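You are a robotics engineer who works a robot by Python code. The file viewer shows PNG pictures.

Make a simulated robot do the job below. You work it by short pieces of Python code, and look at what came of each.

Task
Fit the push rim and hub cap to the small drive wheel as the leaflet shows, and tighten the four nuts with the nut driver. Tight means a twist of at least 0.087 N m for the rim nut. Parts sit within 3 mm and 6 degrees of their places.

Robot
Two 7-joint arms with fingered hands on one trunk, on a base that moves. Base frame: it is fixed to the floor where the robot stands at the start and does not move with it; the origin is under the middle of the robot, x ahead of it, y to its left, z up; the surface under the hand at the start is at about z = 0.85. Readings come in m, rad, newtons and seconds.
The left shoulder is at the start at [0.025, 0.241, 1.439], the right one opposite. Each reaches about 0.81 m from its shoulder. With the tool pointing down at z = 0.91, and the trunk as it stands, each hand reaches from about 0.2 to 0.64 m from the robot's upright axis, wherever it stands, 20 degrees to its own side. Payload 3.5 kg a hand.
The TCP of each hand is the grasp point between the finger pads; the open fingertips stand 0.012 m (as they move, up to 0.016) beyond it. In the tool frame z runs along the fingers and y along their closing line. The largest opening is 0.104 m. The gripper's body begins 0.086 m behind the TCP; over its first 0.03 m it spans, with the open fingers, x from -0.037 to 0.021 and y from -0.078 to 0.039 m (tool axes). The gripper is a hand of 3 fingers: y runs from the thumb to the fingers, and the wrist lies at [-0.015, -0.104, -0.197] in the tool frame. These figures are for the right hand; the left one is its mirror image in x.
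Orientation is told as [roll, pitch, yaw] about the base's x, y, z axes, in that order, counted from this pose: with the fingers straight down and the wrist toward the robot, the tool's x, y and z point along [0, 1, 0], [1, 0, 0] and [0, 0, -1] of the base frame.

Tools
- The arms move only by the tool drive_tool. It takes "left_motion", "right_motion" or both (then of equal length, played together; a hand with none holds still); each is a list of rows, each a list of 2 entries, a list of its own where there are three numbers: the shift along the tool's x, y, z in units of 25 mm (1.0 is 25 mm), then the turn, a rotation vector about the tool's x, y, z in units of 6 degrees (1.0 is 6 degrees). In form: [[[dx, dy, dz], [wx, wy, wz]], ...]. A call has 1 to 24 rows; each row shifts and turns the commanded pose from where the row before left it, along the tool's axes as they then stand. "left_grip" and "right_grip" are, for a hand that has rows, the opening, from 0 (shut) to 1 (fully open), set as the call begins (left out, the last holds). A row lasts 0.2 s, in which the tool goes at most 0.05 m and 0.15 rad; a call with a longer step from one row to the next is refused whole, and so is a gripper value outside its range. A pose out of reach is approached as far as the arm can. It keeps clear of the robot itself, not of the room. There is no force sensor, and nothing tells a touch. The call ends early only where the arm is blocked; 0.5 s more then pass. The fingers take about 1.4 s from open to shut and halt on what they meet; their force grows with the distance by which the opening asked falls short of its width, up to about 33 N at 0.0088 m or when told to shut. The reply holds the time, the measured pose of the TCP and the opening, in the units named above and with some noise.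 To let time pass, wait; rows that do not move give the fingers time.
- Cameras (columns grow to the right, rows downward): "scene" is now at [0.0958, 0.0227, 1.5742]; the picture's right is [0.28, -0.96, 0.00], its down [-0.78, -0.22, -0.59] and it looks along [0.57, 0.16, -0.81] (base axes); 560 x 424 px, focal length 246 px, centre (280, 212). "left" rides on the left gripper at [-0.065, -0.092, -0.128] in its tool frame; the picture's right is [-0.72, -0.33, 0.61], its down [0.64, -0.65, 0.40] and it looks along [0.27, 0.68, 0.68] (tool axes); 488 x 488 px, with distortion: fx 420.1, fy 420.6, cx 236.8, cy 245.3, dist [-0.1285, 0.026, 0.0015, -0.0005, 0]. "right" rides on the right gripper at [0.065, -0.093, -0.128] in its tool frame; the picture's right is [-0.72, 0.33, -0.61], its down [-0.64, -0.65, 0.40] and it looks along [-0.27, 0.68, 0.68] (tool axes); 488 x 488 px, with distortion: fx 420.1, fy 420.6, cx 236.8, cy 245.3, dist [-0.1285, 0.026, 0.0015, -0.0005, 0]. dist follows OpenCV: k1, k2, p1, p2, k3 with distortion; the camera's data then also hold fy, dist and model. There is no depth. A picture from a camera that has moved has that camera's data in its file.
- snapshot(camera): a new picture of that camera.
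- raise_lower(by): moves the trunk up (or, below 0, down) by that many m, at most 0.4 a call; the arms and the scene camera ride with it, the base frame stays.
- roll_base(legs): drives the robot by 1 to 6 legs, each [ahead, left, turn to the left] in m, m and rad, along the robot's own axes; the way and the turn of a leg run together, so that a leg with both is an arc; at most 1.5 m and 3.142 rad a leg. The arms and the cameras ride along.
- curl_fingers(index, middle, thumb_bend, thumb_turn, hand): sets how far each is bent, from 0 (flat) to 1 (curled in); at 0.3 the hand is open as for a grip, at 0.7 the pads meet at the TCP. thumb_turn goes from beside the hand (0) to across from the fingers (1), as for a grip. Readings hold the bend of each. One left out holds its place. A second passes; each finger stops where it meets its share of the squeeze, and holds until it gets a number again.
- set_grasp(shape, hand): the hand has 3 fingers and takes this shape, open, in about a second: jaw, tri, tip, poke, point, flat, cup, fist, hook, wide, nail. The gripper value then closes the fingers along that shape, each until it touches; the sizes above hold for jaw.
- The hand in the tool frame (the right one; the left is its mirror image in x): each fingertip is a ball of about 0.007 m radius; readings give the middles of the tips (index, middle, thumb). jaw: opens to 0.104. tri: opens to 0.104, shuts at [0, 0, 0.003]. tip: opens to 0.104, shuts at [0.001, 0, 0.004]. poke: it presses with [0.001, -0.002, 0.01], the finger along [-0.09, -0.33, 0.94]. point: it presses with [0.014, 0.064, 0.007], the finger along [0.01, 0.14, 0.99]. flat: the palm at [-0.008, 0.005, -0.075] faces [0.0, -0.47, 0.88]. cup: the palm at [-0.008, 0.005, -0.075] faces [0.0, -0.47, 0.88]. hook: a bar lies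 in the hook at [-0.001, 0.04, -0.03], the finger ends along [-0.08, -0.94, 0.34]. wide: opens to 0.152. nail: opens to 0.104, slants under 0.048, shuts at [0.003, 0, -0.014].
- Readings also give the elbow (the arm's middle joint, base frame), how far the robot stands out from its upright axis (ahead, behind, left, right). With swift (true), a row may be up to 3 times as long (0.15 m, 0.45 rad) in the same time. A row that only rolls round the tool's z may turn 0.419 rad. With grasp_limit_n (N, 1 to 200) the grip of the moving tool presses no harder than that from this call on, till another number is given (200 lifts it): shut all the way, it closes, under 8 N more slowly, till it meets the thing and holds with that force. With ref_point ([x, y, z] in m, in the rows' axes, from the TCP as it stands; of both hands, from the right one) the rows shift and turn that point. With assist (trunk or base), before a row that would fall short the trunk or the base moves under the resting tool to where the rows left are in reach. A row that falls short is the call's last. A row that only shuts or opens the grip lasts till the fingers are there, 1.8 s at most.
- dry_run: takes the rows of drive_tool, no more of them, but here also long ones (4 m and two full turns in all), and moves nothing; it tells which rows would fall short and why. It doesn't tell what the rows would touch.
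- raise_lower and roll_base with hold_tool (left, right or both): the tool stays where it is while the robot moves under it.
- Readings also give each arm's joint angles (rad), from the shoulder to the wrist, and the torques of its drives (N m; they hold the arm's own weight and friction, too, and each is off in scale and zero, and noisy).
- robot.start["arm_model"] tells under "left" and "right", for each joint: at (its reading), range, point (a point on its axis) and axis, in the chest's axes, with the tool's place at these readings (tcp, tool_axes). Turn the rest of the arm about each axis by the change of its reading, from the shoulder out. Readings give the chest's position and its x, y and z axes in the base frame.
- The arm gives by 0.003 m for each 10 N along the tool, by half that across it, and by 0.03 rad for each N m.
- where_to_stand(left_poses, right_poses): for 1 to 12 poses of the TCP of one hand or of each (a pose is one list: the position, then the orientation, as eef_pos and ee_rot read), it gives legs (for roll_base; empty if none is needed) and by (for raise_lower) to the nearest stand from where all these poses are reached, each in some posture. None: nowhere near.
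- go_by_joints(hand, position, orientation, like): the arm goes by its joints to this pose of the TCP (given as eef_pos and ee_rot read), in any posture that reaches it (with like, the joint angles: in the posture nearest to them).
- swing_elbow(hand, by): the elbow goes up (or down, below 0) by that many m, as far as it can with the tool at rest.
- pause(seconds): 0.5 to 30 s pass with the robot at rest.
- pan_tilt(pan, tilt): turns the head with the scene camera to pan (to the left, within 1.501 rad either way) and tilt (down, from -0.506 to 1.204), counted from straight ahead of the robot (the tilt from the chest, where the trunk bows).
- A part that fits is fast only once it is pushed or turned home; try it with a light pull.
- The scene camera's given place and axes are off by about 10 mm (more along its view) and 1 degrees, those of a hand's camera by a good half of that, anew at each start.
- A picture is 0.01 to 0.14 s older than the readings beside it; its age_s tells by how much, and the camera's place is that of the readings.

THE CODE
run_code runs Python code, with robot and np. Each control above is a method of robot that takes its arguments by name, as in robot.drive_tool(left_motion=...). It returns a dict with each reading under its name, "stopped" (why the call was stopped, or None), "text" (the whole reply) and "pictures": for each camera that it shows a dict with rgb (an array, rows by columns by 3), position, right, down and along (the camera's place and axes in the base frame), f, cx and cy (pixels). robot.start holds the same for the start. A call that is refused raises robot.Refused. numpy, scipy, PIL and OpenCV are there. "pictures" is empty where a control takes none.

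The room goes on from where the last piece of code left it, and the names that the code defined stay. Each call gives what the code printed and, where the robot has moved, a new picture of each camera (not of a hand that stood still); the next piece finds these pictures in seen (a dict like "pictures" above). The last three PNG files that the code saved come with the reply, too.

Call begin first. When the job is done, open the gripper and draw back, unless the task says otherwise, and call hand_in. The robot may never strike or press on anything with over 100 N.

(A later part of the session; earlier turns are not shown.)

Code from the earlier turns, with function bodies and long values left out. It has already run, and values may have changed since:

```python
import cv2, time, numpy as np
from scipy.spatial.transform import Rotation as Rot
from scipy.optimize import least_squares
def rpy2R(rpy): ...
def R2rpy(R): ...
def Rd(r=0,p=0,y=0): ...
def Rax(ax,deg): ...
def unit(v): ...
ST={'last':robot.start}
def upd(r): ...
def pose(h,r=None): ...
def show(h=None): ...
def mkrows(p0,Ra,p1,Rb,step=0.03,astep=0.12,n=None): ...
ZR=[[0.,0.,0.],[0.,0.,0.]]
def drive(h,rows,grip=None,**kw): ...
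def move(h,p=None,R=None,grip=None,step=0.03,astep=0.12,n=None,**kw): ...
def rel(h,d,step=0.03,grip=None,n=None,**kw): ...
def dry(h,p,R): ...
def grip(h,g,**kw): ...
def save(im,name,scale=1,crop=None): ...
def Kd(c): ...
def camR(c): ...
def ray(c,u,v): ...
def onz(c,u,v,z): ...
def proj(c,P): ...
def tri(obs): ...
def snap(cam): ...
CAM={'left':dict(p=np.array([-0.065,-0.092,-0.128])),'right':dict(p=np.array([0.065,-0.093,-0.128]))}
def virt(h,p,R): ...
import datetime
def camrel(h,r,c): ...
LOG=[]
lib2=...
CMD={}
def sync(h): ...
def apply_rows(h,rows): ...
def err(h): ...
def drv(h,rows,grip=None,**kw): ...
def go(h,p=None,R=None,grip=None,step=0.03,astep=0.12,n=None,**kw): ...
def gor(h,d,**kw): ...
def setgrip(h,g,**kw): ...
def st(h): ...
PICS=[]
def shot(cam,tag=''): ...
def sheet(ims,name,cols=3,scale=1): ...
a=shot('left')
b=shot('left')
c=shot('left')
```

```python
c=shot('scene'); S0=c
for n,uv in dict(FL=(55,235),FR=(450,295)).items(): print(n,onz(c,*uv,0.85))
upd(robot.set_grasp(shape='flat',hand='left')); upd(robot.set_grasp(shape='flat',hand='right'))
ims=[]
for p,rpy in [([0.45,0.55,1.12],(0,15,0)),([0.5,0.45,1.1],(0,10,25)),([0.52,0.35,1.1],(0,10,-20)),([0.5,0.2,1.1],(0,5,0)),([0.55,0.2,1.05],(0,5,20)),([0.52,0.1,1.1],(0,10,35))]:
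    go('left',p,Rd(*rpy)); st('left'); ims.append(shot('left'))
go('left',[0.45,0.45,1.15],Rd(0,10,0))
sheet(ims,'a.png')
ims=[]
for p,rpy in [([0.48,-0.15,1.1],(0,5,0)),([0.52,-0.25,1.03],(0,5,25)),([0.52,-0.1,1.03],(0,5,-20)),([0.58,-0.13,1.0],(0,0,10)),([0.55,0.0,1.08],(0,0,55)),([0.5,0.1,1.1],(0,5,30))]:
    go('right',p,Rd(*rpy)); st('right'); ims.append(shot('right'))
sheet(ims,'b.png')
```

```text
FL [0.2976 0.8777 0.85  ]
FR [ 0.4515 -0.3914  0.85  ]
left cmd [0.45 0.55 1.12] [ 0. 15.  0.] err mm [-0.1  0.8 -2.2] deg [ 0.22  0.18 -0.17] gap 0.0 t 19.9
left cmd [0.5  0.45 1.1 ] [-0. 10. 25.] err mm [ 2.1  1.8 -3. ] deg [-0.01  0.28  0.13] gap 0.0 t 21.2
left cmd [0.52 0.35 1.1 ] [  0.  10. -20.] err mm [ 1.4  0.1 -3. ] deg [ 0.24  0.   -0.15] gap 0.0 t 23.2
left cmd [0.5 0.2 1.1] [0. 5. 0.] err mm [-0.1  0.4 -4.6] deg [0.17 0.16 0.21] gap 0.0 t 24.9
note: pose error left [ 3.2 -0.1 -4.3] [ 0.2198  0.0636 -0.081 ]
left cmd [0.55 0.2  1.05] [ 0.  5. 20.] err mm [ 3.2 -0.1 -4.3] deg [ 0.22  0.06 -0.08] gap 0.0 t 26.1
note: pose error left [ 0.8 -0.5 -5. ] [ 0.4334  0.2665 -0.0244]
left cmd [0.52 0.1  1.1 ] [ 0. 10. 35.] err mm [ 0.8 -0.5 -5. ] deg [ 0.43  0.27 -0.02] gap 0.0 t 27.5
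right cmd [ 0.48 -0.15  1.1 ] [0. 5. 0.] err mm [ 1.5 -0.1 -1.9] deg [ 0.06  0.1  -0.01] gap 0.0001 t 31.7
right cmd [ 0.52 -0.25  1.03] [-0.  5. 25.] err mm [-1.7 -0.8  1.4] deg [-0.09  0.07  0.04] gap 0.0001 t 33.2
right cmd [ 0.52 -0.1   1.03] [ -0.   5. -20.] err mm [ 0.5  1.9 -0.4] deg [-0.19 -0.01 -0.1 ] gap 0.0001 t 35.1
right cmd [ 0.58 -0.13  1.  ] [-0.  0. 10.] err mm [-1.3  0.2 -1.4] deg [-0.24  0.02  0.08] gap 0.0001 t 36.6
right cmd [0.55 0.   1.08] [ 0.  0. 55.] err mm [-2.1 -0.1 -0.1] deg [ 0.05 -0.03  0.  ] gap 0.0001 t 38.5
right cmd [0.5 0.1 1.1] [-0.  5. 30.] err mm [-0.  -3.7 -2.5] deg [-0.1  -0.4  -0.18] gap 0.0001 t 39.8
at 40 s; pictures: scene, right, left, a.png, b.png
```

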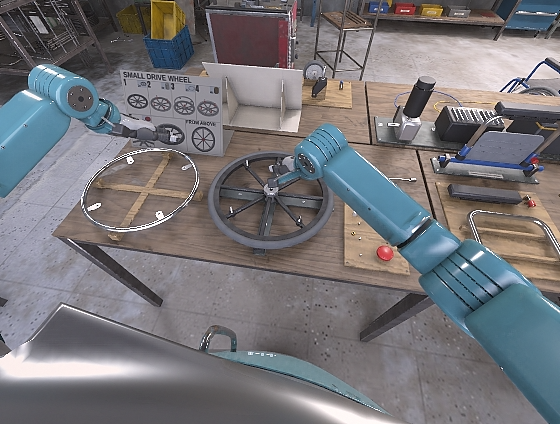

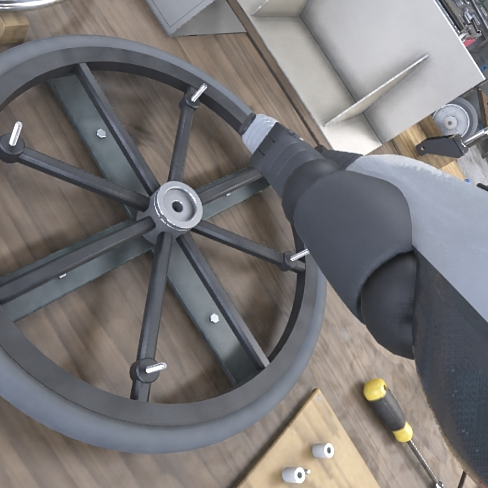

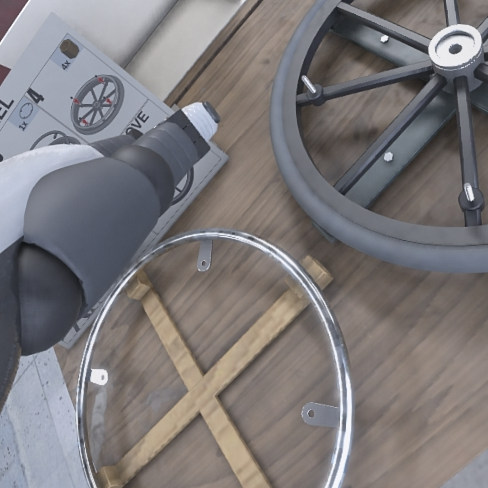

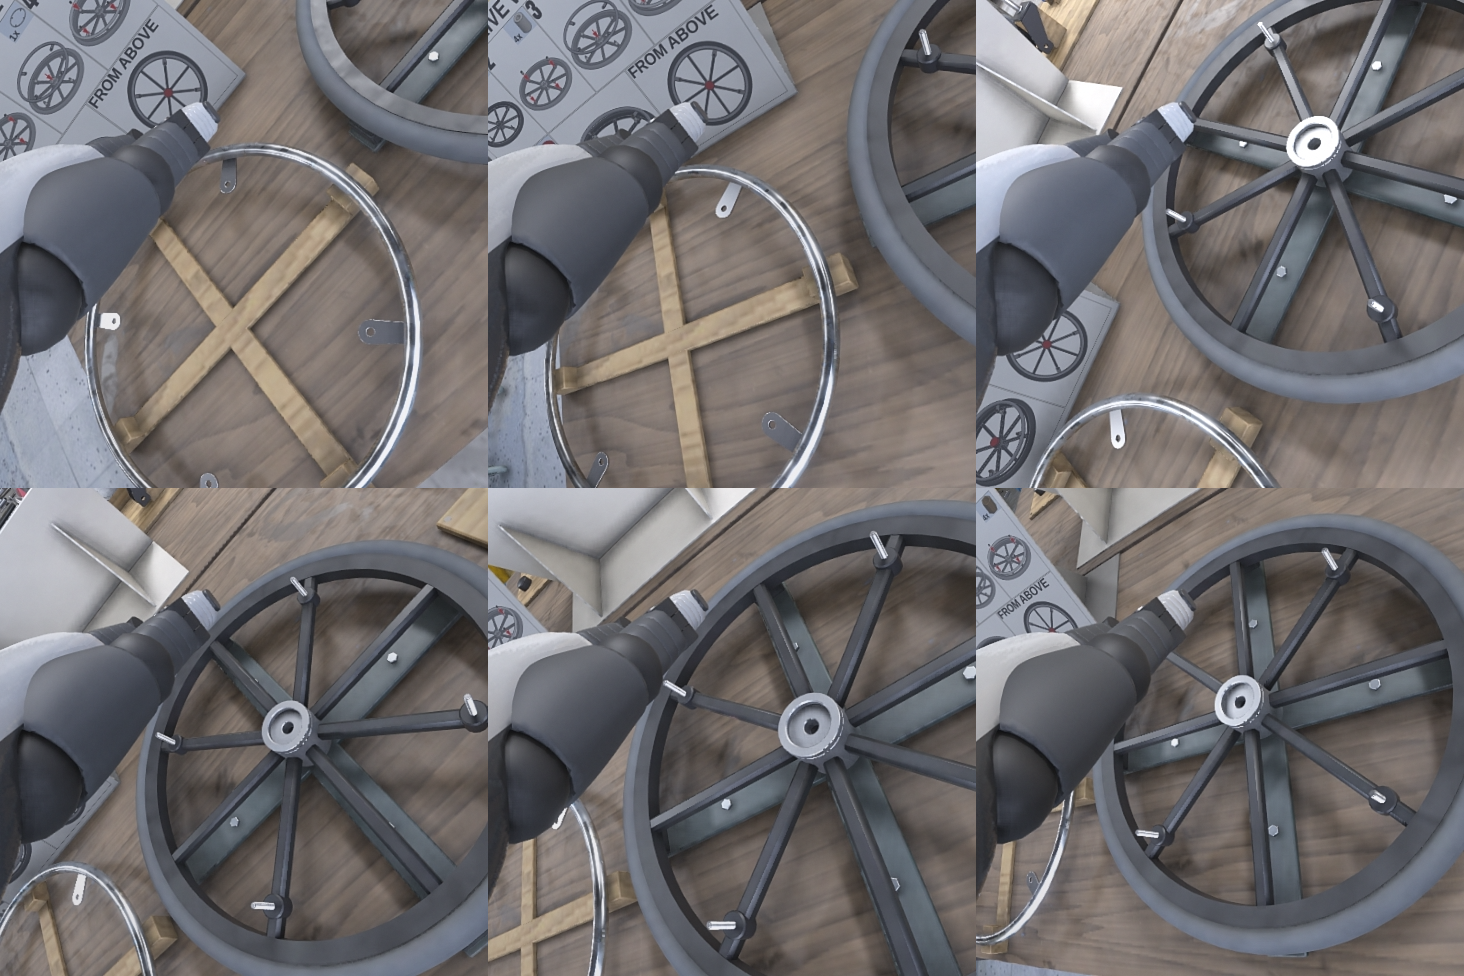

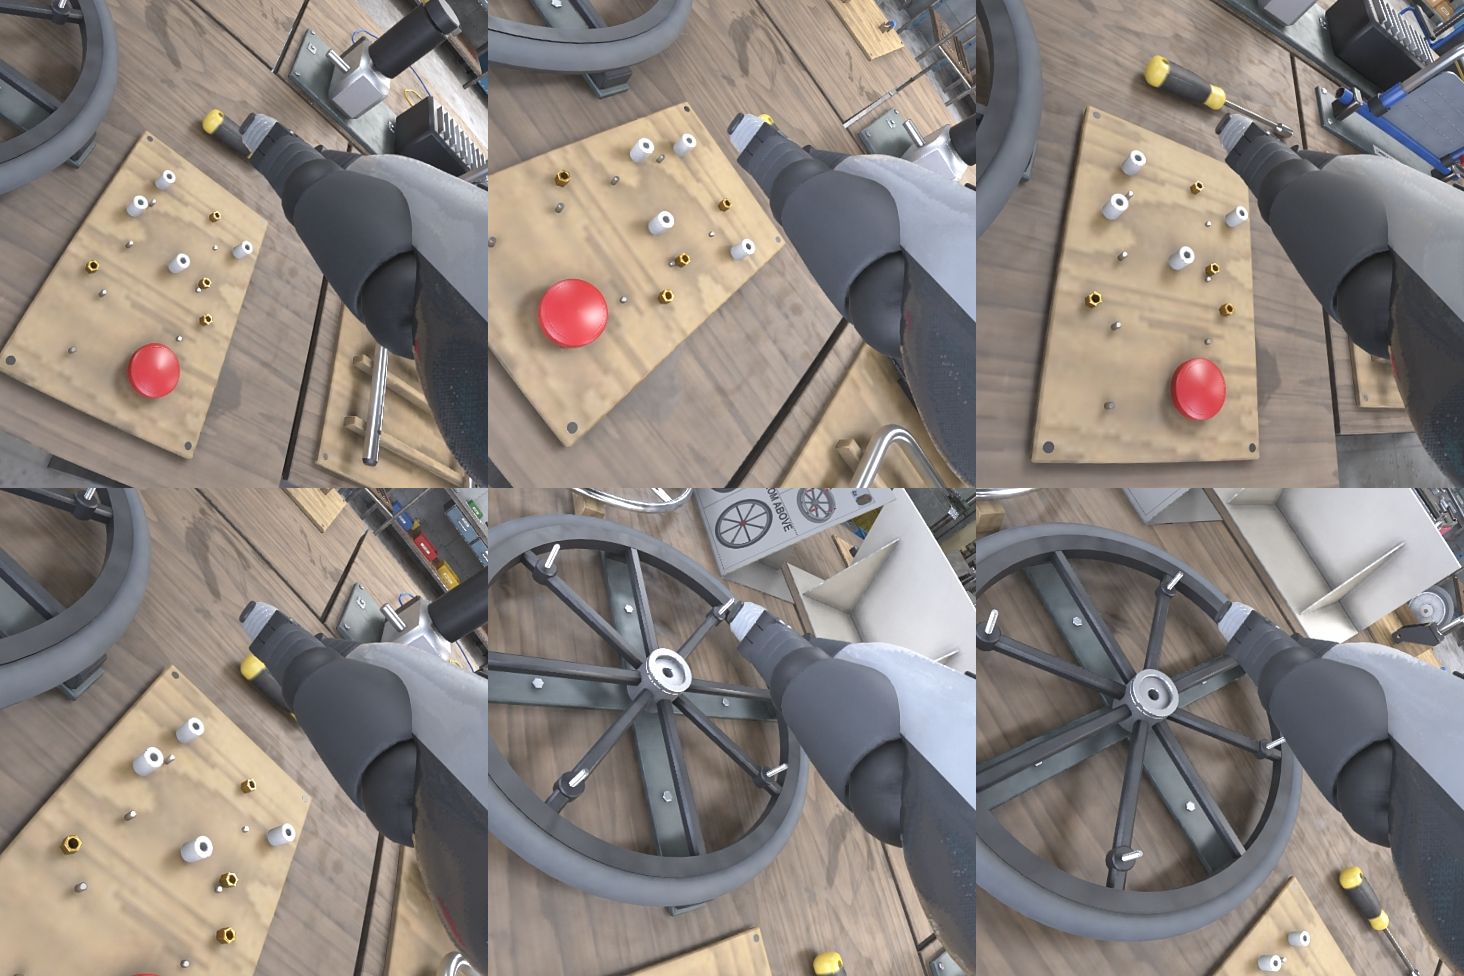

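```python
def rectify(c,z,x0,x1,y0,y1,res=0.001):
    # image rows: x from x1 down to x0 ; cols: y from y1 down to y0
    xs=np.arange(x1,x0,-res); ys=np.arange(y1,y0,-res)
    X,Y=np.meshgrid(xs,ys,indexing='ij'); P=np.stack([X,Y,np.full_like(X,z)],-1).reshape(-1,3)
    uv,ok=fproj(c,P)
    uv[~ok]=-100
    m=uv.reshape(len(xs),len(ys),2).astype(np.float32)
    return cv2.remap(c['rgb'],m[...,0],m[...,1],cv2.INTER_CUBIC),m
def fproj(c,P):
    Q=(P-np.array(c['position']))@camR(c); K,d=Kd(c)
    x=Q[:,0]/Q[:,2];y=Q[:,1]/Q[:,2];r2=x*x+y*y
    ok=(Q[:,2]>0.01)&(r2<(1.2 if 'dist' in c else 9))
    f=1+d[0]*r2+d[1]*r2*r2
    xd=x*f+2*d[2]*x*y+d[3]*(r2+2*x*x); yd=y*f+d[2]*(r2+2*y*y)+2*d[3]*x*y
    return np.stack([K[0,0]*xd+K[0,2],K[1,1]*yd+K[1,2]],-1),ok
print([(c['id'],c['cam']) for c in PICS])
im,_=rectify(S0,0.85,0.25,1.1,-0.5,1.0,0.001); save(im,'a.png')
ims=[rectify(PICS[i],0.85,0.4,0.95,-0.35,0.1,0.001)[0] for i in (10,11,12,13)]
sheet(ims,'b.png',4)
```

```text
[(0, 'left'), (1, 'left'), (2, 'left'), (3, 'scene'), (4, 'left'), (5, 'left'), (6, 'left'), (7, 'left'), (8, 'left'), (9, 'left'), (10, 'right'), (11, 'right'), (12, 'right'), (13, 'right'), (14, 'right'), (15, 'right')]
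at 40 s; pictures: a.png, b.png
```

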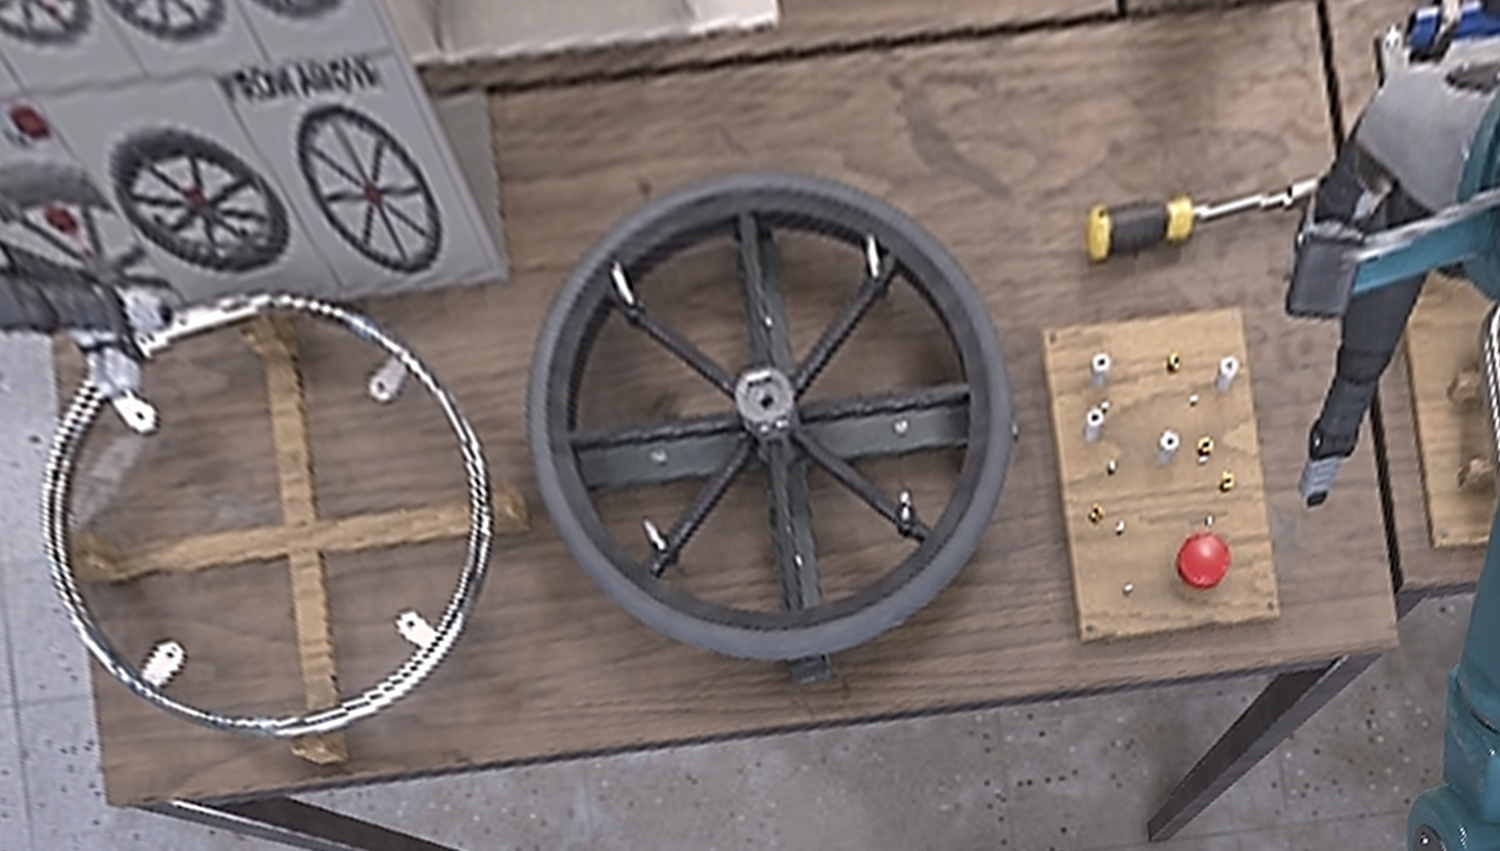

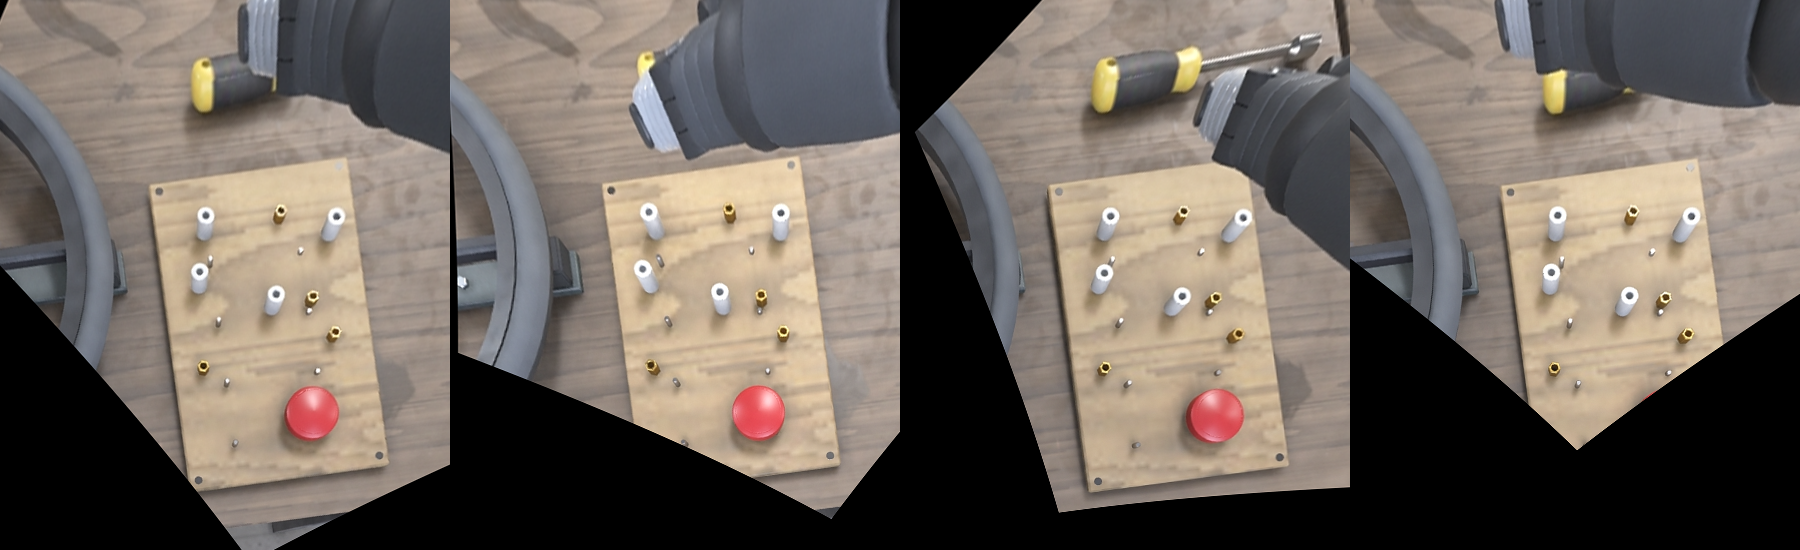

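```python
lib3=r'''
from scipy.sparse import lil_matrix
sift=cv2.SIFT_create(contrastThreshold=0.012,edgeThreshold=7)
def handmask(c):
    m=np.full(c['rgb'].shape[:2],255,np.uint8)
    if c['cam']=='scene': return m
    sh=c['r'][c['cam']+'_shape']
    if sh=='flat': poly=np.array([[0,150],[50,135],[130,120],[205,90],[232,125],[215,165],[185,215],[95,325],[45,362],[15,420],[0,450]])
    else: poly=np.array([[0,150],[60,135],[130,145],[240,205],[300,260],[310,360],[350,488],[200,488],[120,440],[15,400],[0,450]])
    if c['cam']=='right':
        poly=np.array([[488-x-(0 if x==0 else 22),y+10] for x,y in poly[:-2]]+[[400,400],[440,488],[488,488]]) if sh=='flat' else np.array([[488,170],[380,145],[320,160],[225,215],[170,280],[170,400],[110,488],[488,488]])
    cv2.fillPoly(m,[poly.astype(np.int32)],0)
    return cv2.erode(m,np.ones((9,9),np.uint8))
def feats(c):
    if 'kp' in c: return
    g=cv2.cvtColor(c['rgb'],cv2.COLOR_RGB2GRAY)
    k,d=sift.detectAndCompute(g,handmask(c))
    c['kp']=np.array([q.pt for q in k])-0.25; d=d/(d.sum(1,keepdims=True)+1e-9); c['de']=np.sqrt(d).astype(np.float32)
    K,ds=Kd(c)
    c['xy']=cv2.undistortPointsIter(c['kp'].reshape(-1,1,2),K,ds,None,None,(3,30,1e-9)).reshape(-1,2)
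def raysof(c,xy):
    d=np.c_[xy,np.ones(len(xy))]@camR(c).T; return np.array(c['position']),d/np.linalg.norm(d,axis=1,keepdims=True)
def match(a,b,tol=0.008,zr=(0.83,1.15)):
    feats(a);feats(b)
    ms=cv2.BFMatcher().knnMatch(a['de'],b['de'],k=2)
    idx=np.array([(m.queryIdx,m.trainIdx) for m,n in ms if m.distance<0.8*n.distance])
    if len(idx)==0: return []
    oa,da=raysof(a,a['xy'][idx[:,0]]);ob,db=raysof(b,b['xy'][idx[:,1]])
    out=[]
    for k,(u,v) in enumerate(zip(da,db)):
        n=np.cross(u,v); nn=np.linalg.norm(n)
        if nn<0.08: continue
        t=np.dot(np.cross(ob-oa,v),n)/nn**2; P=oa+t*u
        if abs(np.dot(ob-oa,n/nn))<tol and 0.05<t<0.9 and zr[0]<P[2]<zr[1]: out.append((idx[k,0],idx[k,1],P))
    return out
HE={'left':np.zeros(6),'right':np.zeros(6),'scene':np.zeros(6)}
def corr(c,he=None,dp=None):
    he=HE[c['cam']] if he is None else he
    dp=c.get('dp',np.zeros(6)) if dp is None else dp
    R=camR(c); o=dict(c); u,_,vt=np.linalg.svd(R); R=u@vt
    o['position']=np.array(c['position'])+R@he[:3]+dp[:3]
    R2=Rot.from_rotvec(dp[3:]).as_matrix()@R@Rot.from_rotvec(he[3:]).as_matrix()
    o['right'],o['down'],o['along']=R2.T; return o
'''
open('lib3.py','w').write(lib3); exec(lib3)
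ids=[4,5,6,7,8,9,10,11,12,13,14,15]
for i in ids: feats(PICS[i])
print([len(PICS[i]['kp']) for i in ids])
M={}
for i in ids:
    print(i,end=': ')
    for j in ids:
        if j>i: M[i,j]=match(PICS[i],PICS[j]); print(len(M[i,j]),end=' ')
    print()
sheet([np.where(handmask(PICS[i])[...,None]>0,PICS[i]['rgb'],PICS[i]['rgb']//3) for i in (4,10)],'a.png',2)
```

```text
[1070, 960, 874, 925, 729, 848, 1172, 1025, 919, 883, 1038, 873]
4: 256 24 7 20 20 0 0 0 0 3 0 
5: 77 11 25 18 0 0 0 0 3 3 
6: 36 17 5 0 0 0 0 6 18 
7: 101 23 3 0 2 1 24 6 
8: 69 0 0 0 0 38 53 
9: 1 0 0 2 46 21 
10: 225 250 164 56 28 
11: 95 123 22 5 
12: 149 0 49 
13: 66 35 
14: 53 
15:
at 40 s; pictures: a.png
```

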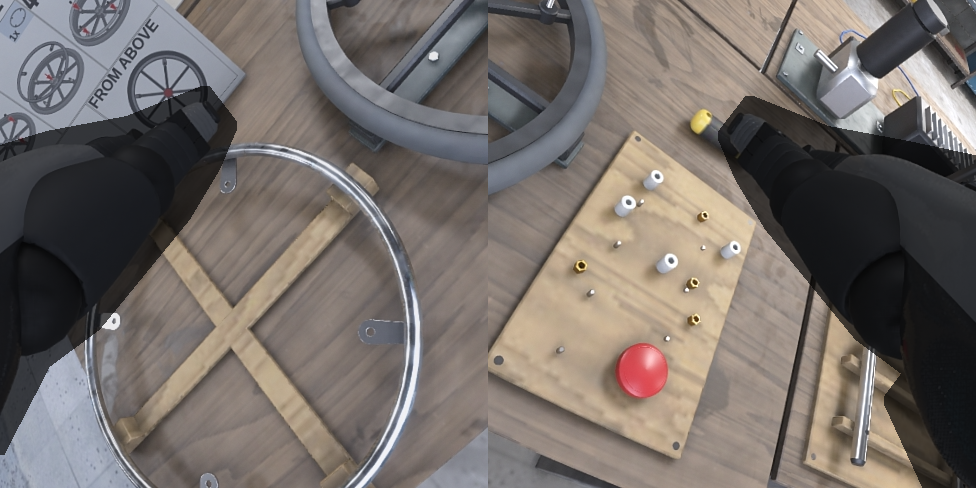

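```python
lib4=r'''
def tracks(M):
    par={}
    def f(x):
        while par.setdefault(x,x)!=x: par[x]=par[par[x]]; x=par[x]
        return x
    def key(i,a): return (i,tuple(np.round(PICS[i]['kp'][a],2)))
    XY={}
    for (i,j),ms in M.items():
        for a,b,P in ms:
            ka,kb=key(i,a),key(j,b); XY[ka]=PICS[i]['xy'][a]; XY[kb]=PICS[j]['xy'][b]; par[f(ka)]=f(kb)
    g={}
    for x in list(par): g.setdefault(f(x),[]).append(x)
    return [[(k[0],XY[k]) for k in t] for t in g.values() if len(set(k[0] for k in t))==len(t)]
def ba(T,ids,fit_he=True,sp=0.0008,sr=0.0007,fixed=(),iters=3,verbose=True):
    ix={i:k for k,i in enumerate(ids)}; cams=['left','right','scene']
    def prep(T):
        ti=np.array([k for k,t in enumerate(T) for o in t]); ci=np.array([ix[o[0]] for t in T for o in t]); xy=np.array([o[1] for t in T for o in t]); return ti,ci,xy
    def poses(x):
        Ps=[];Rs=[]
        for k,i in enumerate(ids):
            c=PICS[i]; j=cams.index(c['cam']); he=x[6*j:6*j+6] if fit_he else HE[c['cam']]
            o=corr({kk:c[kk] for kk in('cam','position','right','down','along')},he,x[18+6*k:24+6*k]); Ps.append(o['position']);Rs.append(camR(o))
        return np.array(Ps),np.array(Rs)
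    def rep(x,ti,ci,xy,w=None):
        Ps,Rs=poses(x); d=np.einsum('nij,nj->ni',Rs[ci],np.c_[xy,np.ones(len(xy))]); d/=np.linalg.norm(d,axis=1,keepdims=True)
        Mx=np.eye(3)[None]-d[:,:,None]*d[:,None,:]; n=ti.max()+1
        A=np.zeros((n,3,3));b=np.zeros((n,3)); np.add.at(A,ti,Mx); np.add.at(b,ti,np.einsum('nij,nj->ni',Mx,Ps[ci]))
        P=np.linalg.solve(A,b[...,None])[...,0]
        Q=np.einsum('nji,nj->ni',Rs[ci],P[ti]-Ps[ci]); return (Q[:,:2]/Q[:,2:]-xy)*420,P
    x=np.r_[np.concatenate([HE[c] for c in cams]),np.concatenate([PICS[i].get('dp',np.zeros(6)) for i in ids])]
    sig=np.r_[np.tile([0.005]*3+[0.01]*3,3),np.tile([sp]*3+[sr]*3,len(ids))]
    for it in range(iters):
        ti,ci,xy=prep(T)
        def fun(x):
            r,_=rep(x,ti,ci,xy); r=r/0.6; n2=(r**2).sum(1,keepdims=True)
            r=r*np.sqrt(2*np.log1p(n2/2)/(n2+1e-12)); return np.r_[r.ravel(),x/sig]
        s=least_squares(fun,x,x_scale=sig,max_nfev=15); x=s.x
        r,P=rep(x,ti,ci,xy); e=np.linalg.norm(r,axis=1); mx=np.zeros(len(T)); np.maximum.at(mx,ti,e)
        if verbose: print('tracks',len(T),'med',np.median(e).round(3),'rms',np.sqrt((e**2).mean()).round(3))
        if it<iters-1: T=[t for t,m in zip(T,mx) if m<(2.5 if it==0 else 1.2)]
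    cov=np.linalg.inv(s.jac.T@s.jac); sd=np.sqrt(np.diag(cov))
    for j,c in enumerate(cams):
        if fit_he:
            HE[c]=x[6*j:6*j+6]
            if verbose: print(c,'t mm',(HE[c][:3]*1e3).round(2),'+-',(sd[6*j:6*j+3]*1e3).round(2),'r deg',np.degrees(HE[c][3:]).round(3),'+-',np.degrees(sd[6*j+3:6*j+6]).round(3))
    for k,i in enumerate(ids): PICS[i]['dp']=x[18+6*k:24+6*k]
    return T,P
'''
open('lib4.py','w').write(lib4); exec(lib4)
t0=time.time(); T=tracks(M); T,P=ba(T,ids); print(time.time()-t0)
for i in ids: print(i,(PICS[i]['dp']*1000).round(2))
h,e=np.histogram(P[:,2],np.arange(0.835,0.87,0.001)); print(list(zip(e.round(3),h)))
```

```text
tracks 1122 med 0.201 rms 17.25
tracks 1062 med 0.179 rms 0.516
tracks 981 med 0.157 rms 0.336
left t mm [ 3.31 -2.12  5.67] +- [1.79 1.28 2.37] r deg [-0.36  -0.607  0.197] +- [0.085 0.078 0.084]
right t mm [ 3.88 -3.38  1.52] +- [1.93 1.28 2.19] r deg [ 0.167 -0.153  0.463] +- [0.076 0.071 0.08 ]
scene t mm [ 0. -0.  0.] +- [5. 5. 5.] r deg [ 0. -0.  0.] +- [0.573 0.573 0.573]
17.842572450637817
4 [-0.21 -0.16 -0.59 -0.39  0.59  0.19]
5 [-0.59 -0.13  0.22  0.34 -0.34 -0.06]
6 [ 0.71 -0.37  0.35  0.05 -0.31 -0.45]
7 [-0.11  0.3  -0.08  0.52  0.45 -0.16]
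8 [ 0.28  0.42 -0.39 -0.27 -0.14  0.43]
9 [ 0.12 -0.55  0.38  0.08 -0.29  0.11]
10 [-0.7  -0.84  0.05  0.62  0.07 -1.15]
11 [-0.18  0.17  0.02 -0.3   0.52  0.04]
12 [-0.03  0.44 -0.3  -0.56  0.19  1.45]
13 [ 0.27 -0.28  0.6  -0.21 -0.86  0.23]
14 [ 0.32  0.15 -0.12 -0.28 -0.05  0.22]
15 [ 0.12  0.85 -0.15  0.53  0.24 -0.85]
[(np.float64(0.835), np.int64(1)), (np.float64(0.836), np.int64(0)), (np.float64(0.837), np.int64(2)), (np.float64(0.838), np.int64(2)), (np.float64(0.839), np.int64(9)), (np.float64(0.84), np.int64(13)), (np.float64(0.841), np.int64(23)), (np.float64(0.842), np.int64(41)), (np.float64(0.843), np.int64(70)), (np.float64(0.844), np.int64(99)), (np.float64(0.845), np.int64(38)), (np.float64(0.846), np.int64(48)), (np.float64(0.847), np.int64(48)), (np.float64(0.848), np.int64(27)), (np.float64(0.849), np.int64(30)), (np.float64(0.85), np.int64(12)), (np.float64(0.851), np.int64(17)), (np.float64(0.852), np.int64(17)), (np.float64(0.853), np.int64(36)), (np.float64(0.854), np.int64(70)), (np.float64(0.855), np.int64(52)), (np.float64(0.856), np.int64(23)), (np.float64(0.857), np.int64(20)), (np.float64(0.858), np.int64(7)), (np.float64(0.859), np.int64(5)), (np.float64(0.86), np.int64(4)), (np.float64(0.861), np.int64(6)), (np.float64(0.862), np.int64(4)), (np.float64(0.863), np.int64(9)), (np.float64(0.864), np.int64(4)), (np.float64(0.865), np.int64(1)), (np.float64(0.866), np.int64(1)), (np.float64(0.867), np.int64(6)), (np.float64(0.868), np.int64(3)), (np.float64(0.869), np.int64(0))]
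at 40 s; pictures: none, as the robot has not moved
```

```python
def C(i): return corr(PICS[i])
def T3(obs): return tri([(C(i),u,v) for i,u,v in obs])
LM={}
LM['A']=T3([(7,467,210),(9,402,310),(14,94,285),(15,163,366)])
LM['B']=T3([(6,1260-976,24),(7,293,92),(8,387,46),(9,349,63),(14,297,279),(15,307,252)])
LM['C']=T3([(6,193,213),(7,159,249),(8,178,196),(14,243,113),(15,204,86)])
LM['D']=T3([(6,397,303),(7,253,418),(8,222,438),(9,163,345),(14,68,58),(15,19,124)])
LM['hub']=T3([(6,338,144),(7,288,236),(8,323,238),(9,264,214),(14,180,183),(15,177,206)])
LM['s1']=T3([(10,168,177),(11,200,142),(12,161,159),(13,195,238)])
LM['s2']=T3([(10,140,203),(11,157,147),(12,143,202),(13,153,269)])
LM['s3']=T3([(10,182,261),(11,178,219),(12,210,254),(13,202,358)])
LM['s4']=T3([(10,246,247),(11,260,246),(12,265,213),(13,287,344)])
LM['n1']=T3([(10,93,265),(11,76,175),(12,119,298),(13,72,355)])
LM['n2']=T3([(10,216,215),(11,240,202),(12,223,185),(13,250,296)])
LM['n3']=T3([(10,207,282),(11,197,258),(12,239,267),(13,231,391)])
LM['n4']=T3([(10,207,319),(11,180,295),(12,253,308),(13,229,447)])
LM['cap']=T3([(10,154,370),(11,86,312),(12,223,388)])
for k,v in LM.items(): print(k,v[0],(v[1]*1000).round(1))
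def zoom(c,P,half=24,sc=6,marks=None,up=True):
    uv=proj(c,P)[0]
    ang=0
    if up:
        d=proj(c,np.array(P)+[0,0,0.002])[0]-uv; ang=np.degrees(np.arctan2(d[0],-d[1]))
    A=cv2.getRotationMatrix2D((float(uv[0]),float(uv[1])),ang,sc); A[:,2]+=np.array([half*sc,half*sc])-uv
    im=cv2.warpAffine(c['rgb'],A,(2*half*sc,2*half*sc),flags=cv2.INTER_CUBIC)
    for m in (marks if marks is not None else [np.array(P)]):
        m=np.atleast_2d(m); q=proj(c,m)@A[:,:2].T+A[:,2]
        if len(q)==1: cv2.circle(im,tuple(np.round(q[0]).astype(int)),1,(255,0,0),-1)
        else: cv2.polylines(im,[np.round(q*16).astype(np.int32)],False,(0,255,0),1,cv2.LINE_AA,4)
    c['_A']=A
    return im
def circ(P,r,n=40,R=np.eye(3)):
    t=np.linspace(0,2*np.pi,n+1); return np.array(P)+np.c_[r*np.cos(t),r*np.sin(t),0*t]@R.T
ims=[zoom(C(i),LM[k][0]-[0,0,0.01],marks=[LM[k][0]]) for k,ii in dict(D=(7,8,9,14,15),B=(6,7,8,9,14)).items() for i in ii]
ims+=[zoom(C(i),LM[k][0]-[0,0,0.008],marks=[LM[k][0]]) for k,i in [('s3',11),('s3',13),('n3',13),('n1',13),('n2',13)]]
sheet(ims,'a.png',5)
```

```text
A [0.5566 0.0803 0.923 ] [1.8 3.  0.5 1.8]
B [0.7854 0.1104 0.9227] [0.8 1.  0.8 0.9 0.8 0.5]
C [0.7553 0.3391 0.9215] [0.5 1.7 0.9 0.9 1.2]
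D [0.5271 0.3078 0.9258] [1.1 1.  0.3 1.4 0.2 1.6]
hub [0.656  0.2092 0.9056] [1.3 2.7 0.2 0.8 0.9 1. ]
s1 [ 0.7224 -0.1046  0.871 ] [0.3 0.4 0.4 0.9]
s2 [ 0.6694 -0.0987  0.8712] [0.4 0.6 0.5 0.6]
s3 [ 0.6468 -0.1703  0.8727] [0.9 0.6 0.4 0.4]
s4 [ 0.7194 -0.2274  0.8729] [0.3 0.6 0.1 0.2]
n1 [ 0.5836 -0.1016  0.8647] [0.2 0.3 0.1 0.4]
n2 [ 0.7341 -0.1773  0.8641] [0.6 1.2 0.4 1. ]
n3 [ 0.6512 -0.2085  0.8638] [0.5 0.2 0.5 0.7]
n4 [ 0.6156 -0.2296  0.864 ] [0.6 0.2 0.3 0.2]
cap [ 0.5365 -0.2056  0.8654] [0.3 0.2 0.1]
at 40 s; pictures: a.png
```

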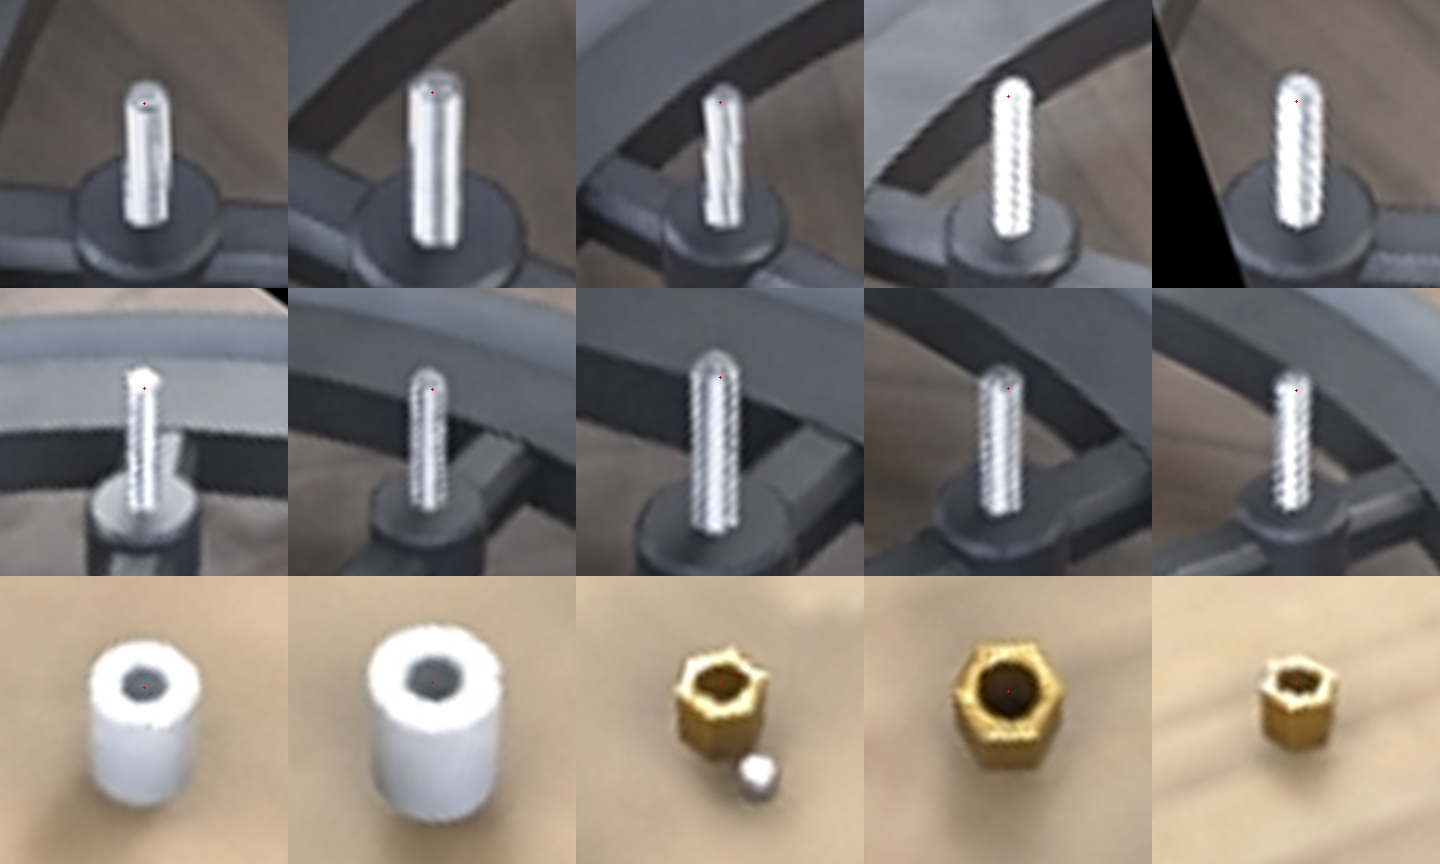

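```python
def P6(p,rpy): return list(map(float,p))+list(map(float,np.radians(rpy)))
poses=[P6([0.72,-0.105,0.865],(0,0,0)),P6([0.72,-0.227,0.865],(0,0,0)),P6([0.58,-0.1,0.865],(0,0,0)),P6([0.557,0.08,0.91],(0,0,30)),P6([0.785,0.11,0.91],(0,0,30)),P6([0.755,0.34,0.91],(0,0,45)),P6([0.527,0.308,0.91],(0,0,45))]
r=robot.where_to_stand(right_poses=poses); print(r['text'])
r=robot.where_to_stand(right_poses=poses[:5]); print(r['text'])
print(ST['last']['text'])
for z in (0.2,0.3,0.4): print(z,onz(S0,260,352,z),onz(S0,230,328,z))
```

```text
legs: [[0.225, 0.225, 0.0], [0.0, 0.0, 0.524]]
by: -0.1
legs: [[0.225, 0.15, 0.0]]
by: -0.2
time_s: 39.8
left_eef_pos: [0.4508, 0.4502, 1.1479]
left_ee_rot: [0.003, 0.177, 0.002]
left_finger_gap: 0.0
left_shape: flat
left_bend: [0.0, 0.01, 0.7, 0.0]
left_fingertips: [[-0.0121, 0.0964, -0.0247], [0.011, 0.1029, -0.0156], [-0.04, 0.057, -0.0473]]
left_joint angles: [0.393, 1.026, -0.188, 1.689, 0.983, -1.381, 0.204]
left_joint torques: [6.52, 7.83, 7.93, 2.09, -0.02, 0.48, 0.11]
left_elbow: [0.1133, 0.4968, 1.2997]
right_eef_pos: [0.5, 0.0963, 1.0975]
right_ee_rot: [-0.005, 0.082, 0.52]
right_finger_gap: 0.0001
right_shape: flat
right_bend: [0.0, 0.0, 0.32, 0.0]
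right_fingertips: [[0.0115, 0.0983, -0.0259], [-0.0109, 0.1068, -0.0187], [0.0401, 0.057, -0.0471]]
right_joint angles: [0.932, -0.098, -1.051, 1.197, 0.459, -1.274, 0.52]
right_joint torques: [10.64, -3.8, 3.94, 3.86, -0.1, 0.71, 0.05]
right_elbow: [0.2676, -0.1868, 1.2688]
right joints allow a turn about the tool's z of: [0.873, -1.047]
trunk travel left (down, up): [-0.534, 0.22]
robot x, y, heading: [0.0002, 0.0025, 0.0]
stands out: [0.61, 0.24, 0.565, 0.299]
chest position: [0.0049, -0.0001, 1.4385]
chest axes: [[0.9999, 0.0, -0.015], [0.0, 1.0, 0.0], [0.015, 0.0, 0.9999]]
head pan, tilt: [0.279, 0.941]
0.2 [0.2181 0.1594 0.2   ] [0.2778 0.3423 0.2   ]
0.3 [0.2092 0.1494 0.3   ] [0.2645 0.319  0.3   ]
0.4 [0.2003 0.1395 0.4   ] [0.2513 0.2958 0.4   ]
at 40 s; pictures: scene
```

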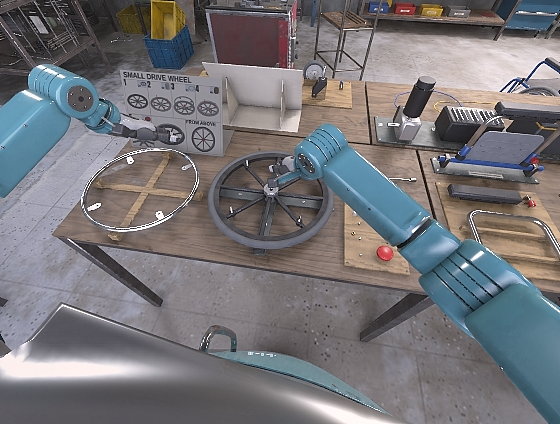

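```python
def dryc(h,p,R,full=False):
    rows=mkrows(*CMD[h],np.array(p,float),R,n=16)
    t=robot.dry_run(**{h+'_motion':rows})['text']
    return t if full else '\n'.join(l for l in t.split('\n') if 'fingertips' not in l)
for p,rpy in [([0.3,0.55,1.1],(0,10,-100)),([0.3,0.5,1.1],(0,20,-90)),([0.25,0.55,1.05],(0,10,-80)),([0.35,0.4,1.1],(0,45,-60))]:
    print(p,rpy,dryc('left',p,Rd(*rpy))); print(proj(virt('left',p,Rd(*rpy)),[[0.1,0,0.85],[0.1,0,0.5],[0.39,0,0.85]]).round())
```

```text
[0.3, 0.55, 1.1] (0, 10, -100) every row is in reach
[[216.  16.]
 [307. 123.]
 [110. 155.]]
[0.3, 0.5, 1.1] (0, 20, -90) every row is in reach
[[240. -69.]
 [318.  62.]
 [102.  81.]]
[0.25, 0.55, 1.05] (0, 10, -80) every row is in reach
[[284. -65.]
 [364.  79.]
 [137.  65.]]
[0.35, 0.4, 1.1] (0, 45, -60) every row is in reach
[[ 480. -281.]
 [ 403.  -60.]
 [ 165. -152.]]
at 40 s; pictures: scene
```

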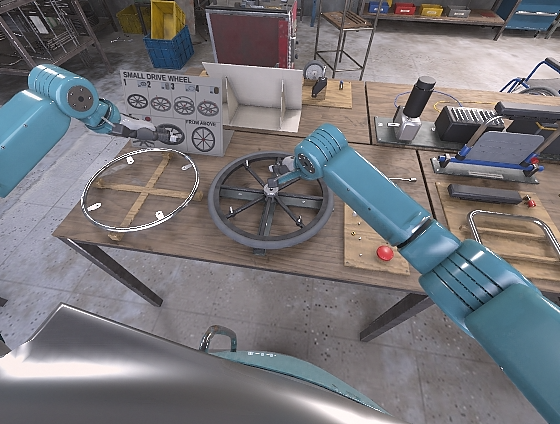

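```python
ims=[]
go('left',[0.42,0.5,1.1],Rd(0,0,-50)); st('left'); ims.append(shot('left'))
go('left',[0.32,0.52,1.1],Rd(0,-15,-100)); st('left'); ims.append(shot('left'))
sheet(ims,'a.png',2,1.5)
```

```text
left cmd [0.42 0.5  1.1 ] [ -0.   0. -50.] err mm [ 1.9 -1.9 -2.8] deg [ 0.27 -0.15 -0.42] gap 0.0 t 42.0
left cmd [0.32 0.52 1.1 ] [   0.  -15. -100.] err mm [ 2.1  1.  -1.8] deg [ 0.2  -0.09  0.09] gap 0.0 t 44.0
at 44 s; pictures: scene, left, a.png
```

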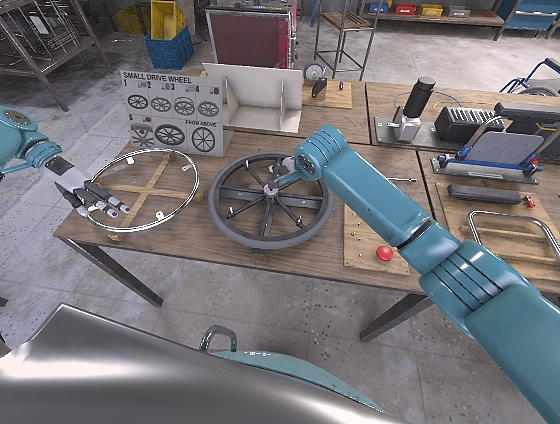

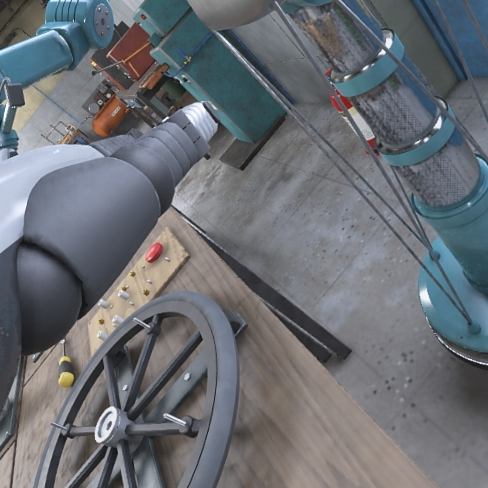

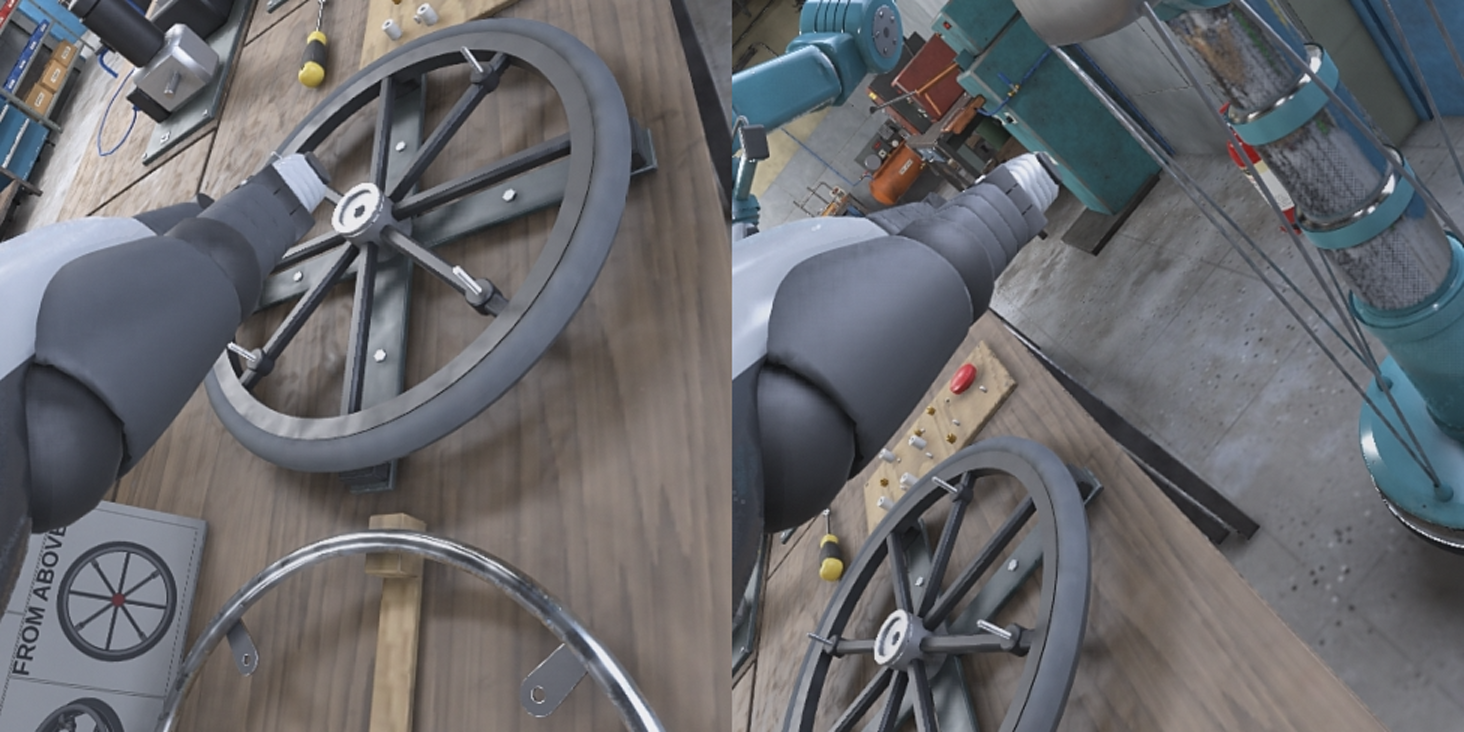

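```python
c=corr(ims[1])
def ony(c,u,v,y):
    o,d=ray(c,u,v); return o+d*(y-o[1])/d[1]
for n,uv in dict(strut_top=(213,30),strut_mid=(300,120),strut_low=(400,235),strut_bot=(470,328),chestfront=(190,5),chestbot=(240,28),col=(335,95),base=(418,290)).items():
    print(n,[ony(c,*uv,y) for y in (0.15,0.05,-0.05)])
print(onz(c,440,488,0.844),onz(c,172,207,0.844),onz(c,320,365,0.844))
```

```text
strut_top [array([0.1799, 0.15  , 1.1286]), array([0.1607, 0.05  , 1.1155]), array([ 0.1416, -0.05  ,  1.1023])]
strut_mid [array([0.176 , 0.15  , 0.9757]), array([0.1561, 0.05  , 0.932 ]), array([ 0.1362, -0.05  ,  0.8883])]
strut_low [array([0.1755, 0.15  , 0.7163]), array([0.1555, 0.05  , 0.6208]), array([ 0.1355, -0.05  ,  0.5253])]
strut_bot [array([0.1851, 0.15  , 0.4008]), array([0.167 , 0.05  , 0.2424]), array([ 0.1488, -0.05  ,  0.0839])]
chestfront [array([0.1793, 0.15  , 1.1647]), array([0.16  , 0.05  , 1.1588]), array([ 0.1407, -0.05  ,  1.1529])]
chestbot [array([0.156, 0.15 , 1.108]), array([0.132 , 0.05  , 1.0908]), array([ 0.1081, -0.05  ,  1.0735])]
col [array([0.1211, 0.15  , 0.9638]), array([0.0902, 0.05  , 0.9177]), array([ 0.0593, -0.05  ,  0.8716])]
base [array([0.2125, 0.15  , 0.5945]), array([0.1998, 0.05  , 0.4747]), array([ 0.1872, -0.05  ,  0.3549])]
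[0.3436 0.5115 0.844 ] [ 0.4625 -0.3795  0.844 ] [0.3685 0.3375 0.844 ]
at 44 s; pictures: none, as the robot has not moved
```

```python
go('left',[0.38,0.42,1.24],Rd(0,0,-30)); go('right',[0.42,-0.15,1.22],Rd(0,0,0))
def base(): return np.array(ST['last']['robot x, y, heading'])
def carry(fn,**kw):
    b0=base(); r0=ST['last']
    r=upd(fn(**kw)); 
    for h in ('left','right'): sync(h)
    print('base',base(),'chest',r['chest position']); return r
def roll_to(x,y,hd,**kw):
    b=base(); dx,dy=x-b[0],y-b[1]; c_,s_=np.cos(b[2]),np.sin(b[2])
    legs=[[float(c_*dx+s_*dy),float(-s_*dx+c_*dy),0.]]
    dh=float(np.radians(hd)-b[2])
    if abs(dh)>0.02: legs.append([0.,0.,dh])
    return carry(robot.roll_base,legs=legs,**kw)
r=roll_to(0.172,0.05,7.3); print(r['text'])
r=carry(robot.raise_lower,by=-0.12); print(r['text'])
```

```text
base [0.1712 0.0457 0.128 ] chest [0.1779, 0.0455, 1.4393]
time_s: 52.1
left_eef_pos: [0.5003, 0.5076, 1.2367]
left_ee_rot: [0.003, 0.004, -0.399]
left_finger_gap: 0.0
left_shape: flat
left_bend: [0.0, 0.01, 0.7, 0.0]
left_fingertips: [[-0.0121, 0.0964, -0.0247], [0.011, 0.1029, -0.0156], [-0.04, 0.057, -0.0473]]
left_joint angles: [-0.042, 2.086, -0.379, 1.984, 2.379, -0.417, -0.658]
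left_joint torques: [4.36, 8.64, 7.16, -1.68, 0.14, 0.37, 0.11]
left_elbow: [0.1687, 0.5562, 1.5752]
right_eef_pos: [0.6075, -0.0503, 1.2211]
right_ee_rot: [0.001, -0.001, 0.122]
right_finger_gap: 0.0001
right_shape: flat
right_bend: [0.0, 0.0, 0.32, 0.0]
right_fingertips: [[0.0115, 0.0983, -0.0259], [-0.0109, 0.1068, -0.0187], [0.0401, 0.057, -0.0471]]
right_joint angles: [0.827, 0.572, -0.792, 2.258, 0.546, -1.899, 1.021]
right_joint torques: [8.37, 1.38, 4.32, 1.68, -0.46, 0.48, 0.07]
right_elbow: [0.449, -0.3087, 1.2712]
trunk travel left (down, up): [-0.533, 0.221]
robot x, y, heading: [0.1712, 0.0457, 0.128]
stands out: [0.536, 0.24, 0.576, 0.461]
chest position: [0.1779, 0.0455, 1.4393]
chest axes: [[0.9922, 0.124, -0.0151], [-0.124, 0.9923, 0.0001], [0.015, 0.0018, 0.9999]]
head pan, tilt: [0.279, 0.941]
base [0.1711 0.0457 0.128 ] chest [0.191, 0.0487, 1.3186]
time_s: 54.2
left_eef_pos: [0.498, 0.5075, 1.118]
left_ee_rot: [0.005, 0.002, -0.399]
left_finger_gap: 0.0
left_shape: flat
left_bend: [0.0, 0.01, 0.7, 0.0]
left_fingertips: [[-0.0121, 0.0964, -0.0247], [0.011, 0.1029, -0.0156], [-0.04, 0.057, -0.0473]]
left_joint angles: [0.51, 1.833, -0.648, 2.033, 1.904, -0.689, -0.33]
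left_joint torques: [3.33, 7.52, 7.91, -0.97, 0.08, 0.61, 0.12]
left_elbow: [0.1378, 0.5826, 1.3809]
right_eef_pos: [0.6067, -0.0504, 1.1004]
right_ee_rot: [0.001, -0.003, 0.122]
right_finger_gap: 0.0001
right_shape: flat
right_bend: [0.0, 0.0, 0.32, 0.0]
right_fingertips: [[0.0115, 0.0983, -0.0259], [-0.0109, 0.1068, -0.0187], [0.0401, 0.057, -0.0471]]
right_joint angles: [0.735, 0.463, -0.649, 2.313, 0.426, -2.011, 0.887]
right_joint torques: [7.59, 1.34, 3.38, 1.72, -0.45, 0.62, 0.09]
right_elbow: [0.4457, -0.2802, 1.1185]
trunk travel left (down, up): [-0.413, 0.341]
robot x, y, heading: [0.1711, 0.0457, 0.128]
stands out: [0.536, 0.24, 0.602, 0.432]
chest position: [0.191, 0.0487, 1.3186]
chest axes: [[0.9908, 0.1239, -0.0546], [-0.1241, 0.9923, 0.0], [0.0542, 0.0068, 0.9985]]
head pan, tilt: [0.279, 0.941]
at 54 s; pictures: scene, right, left
```

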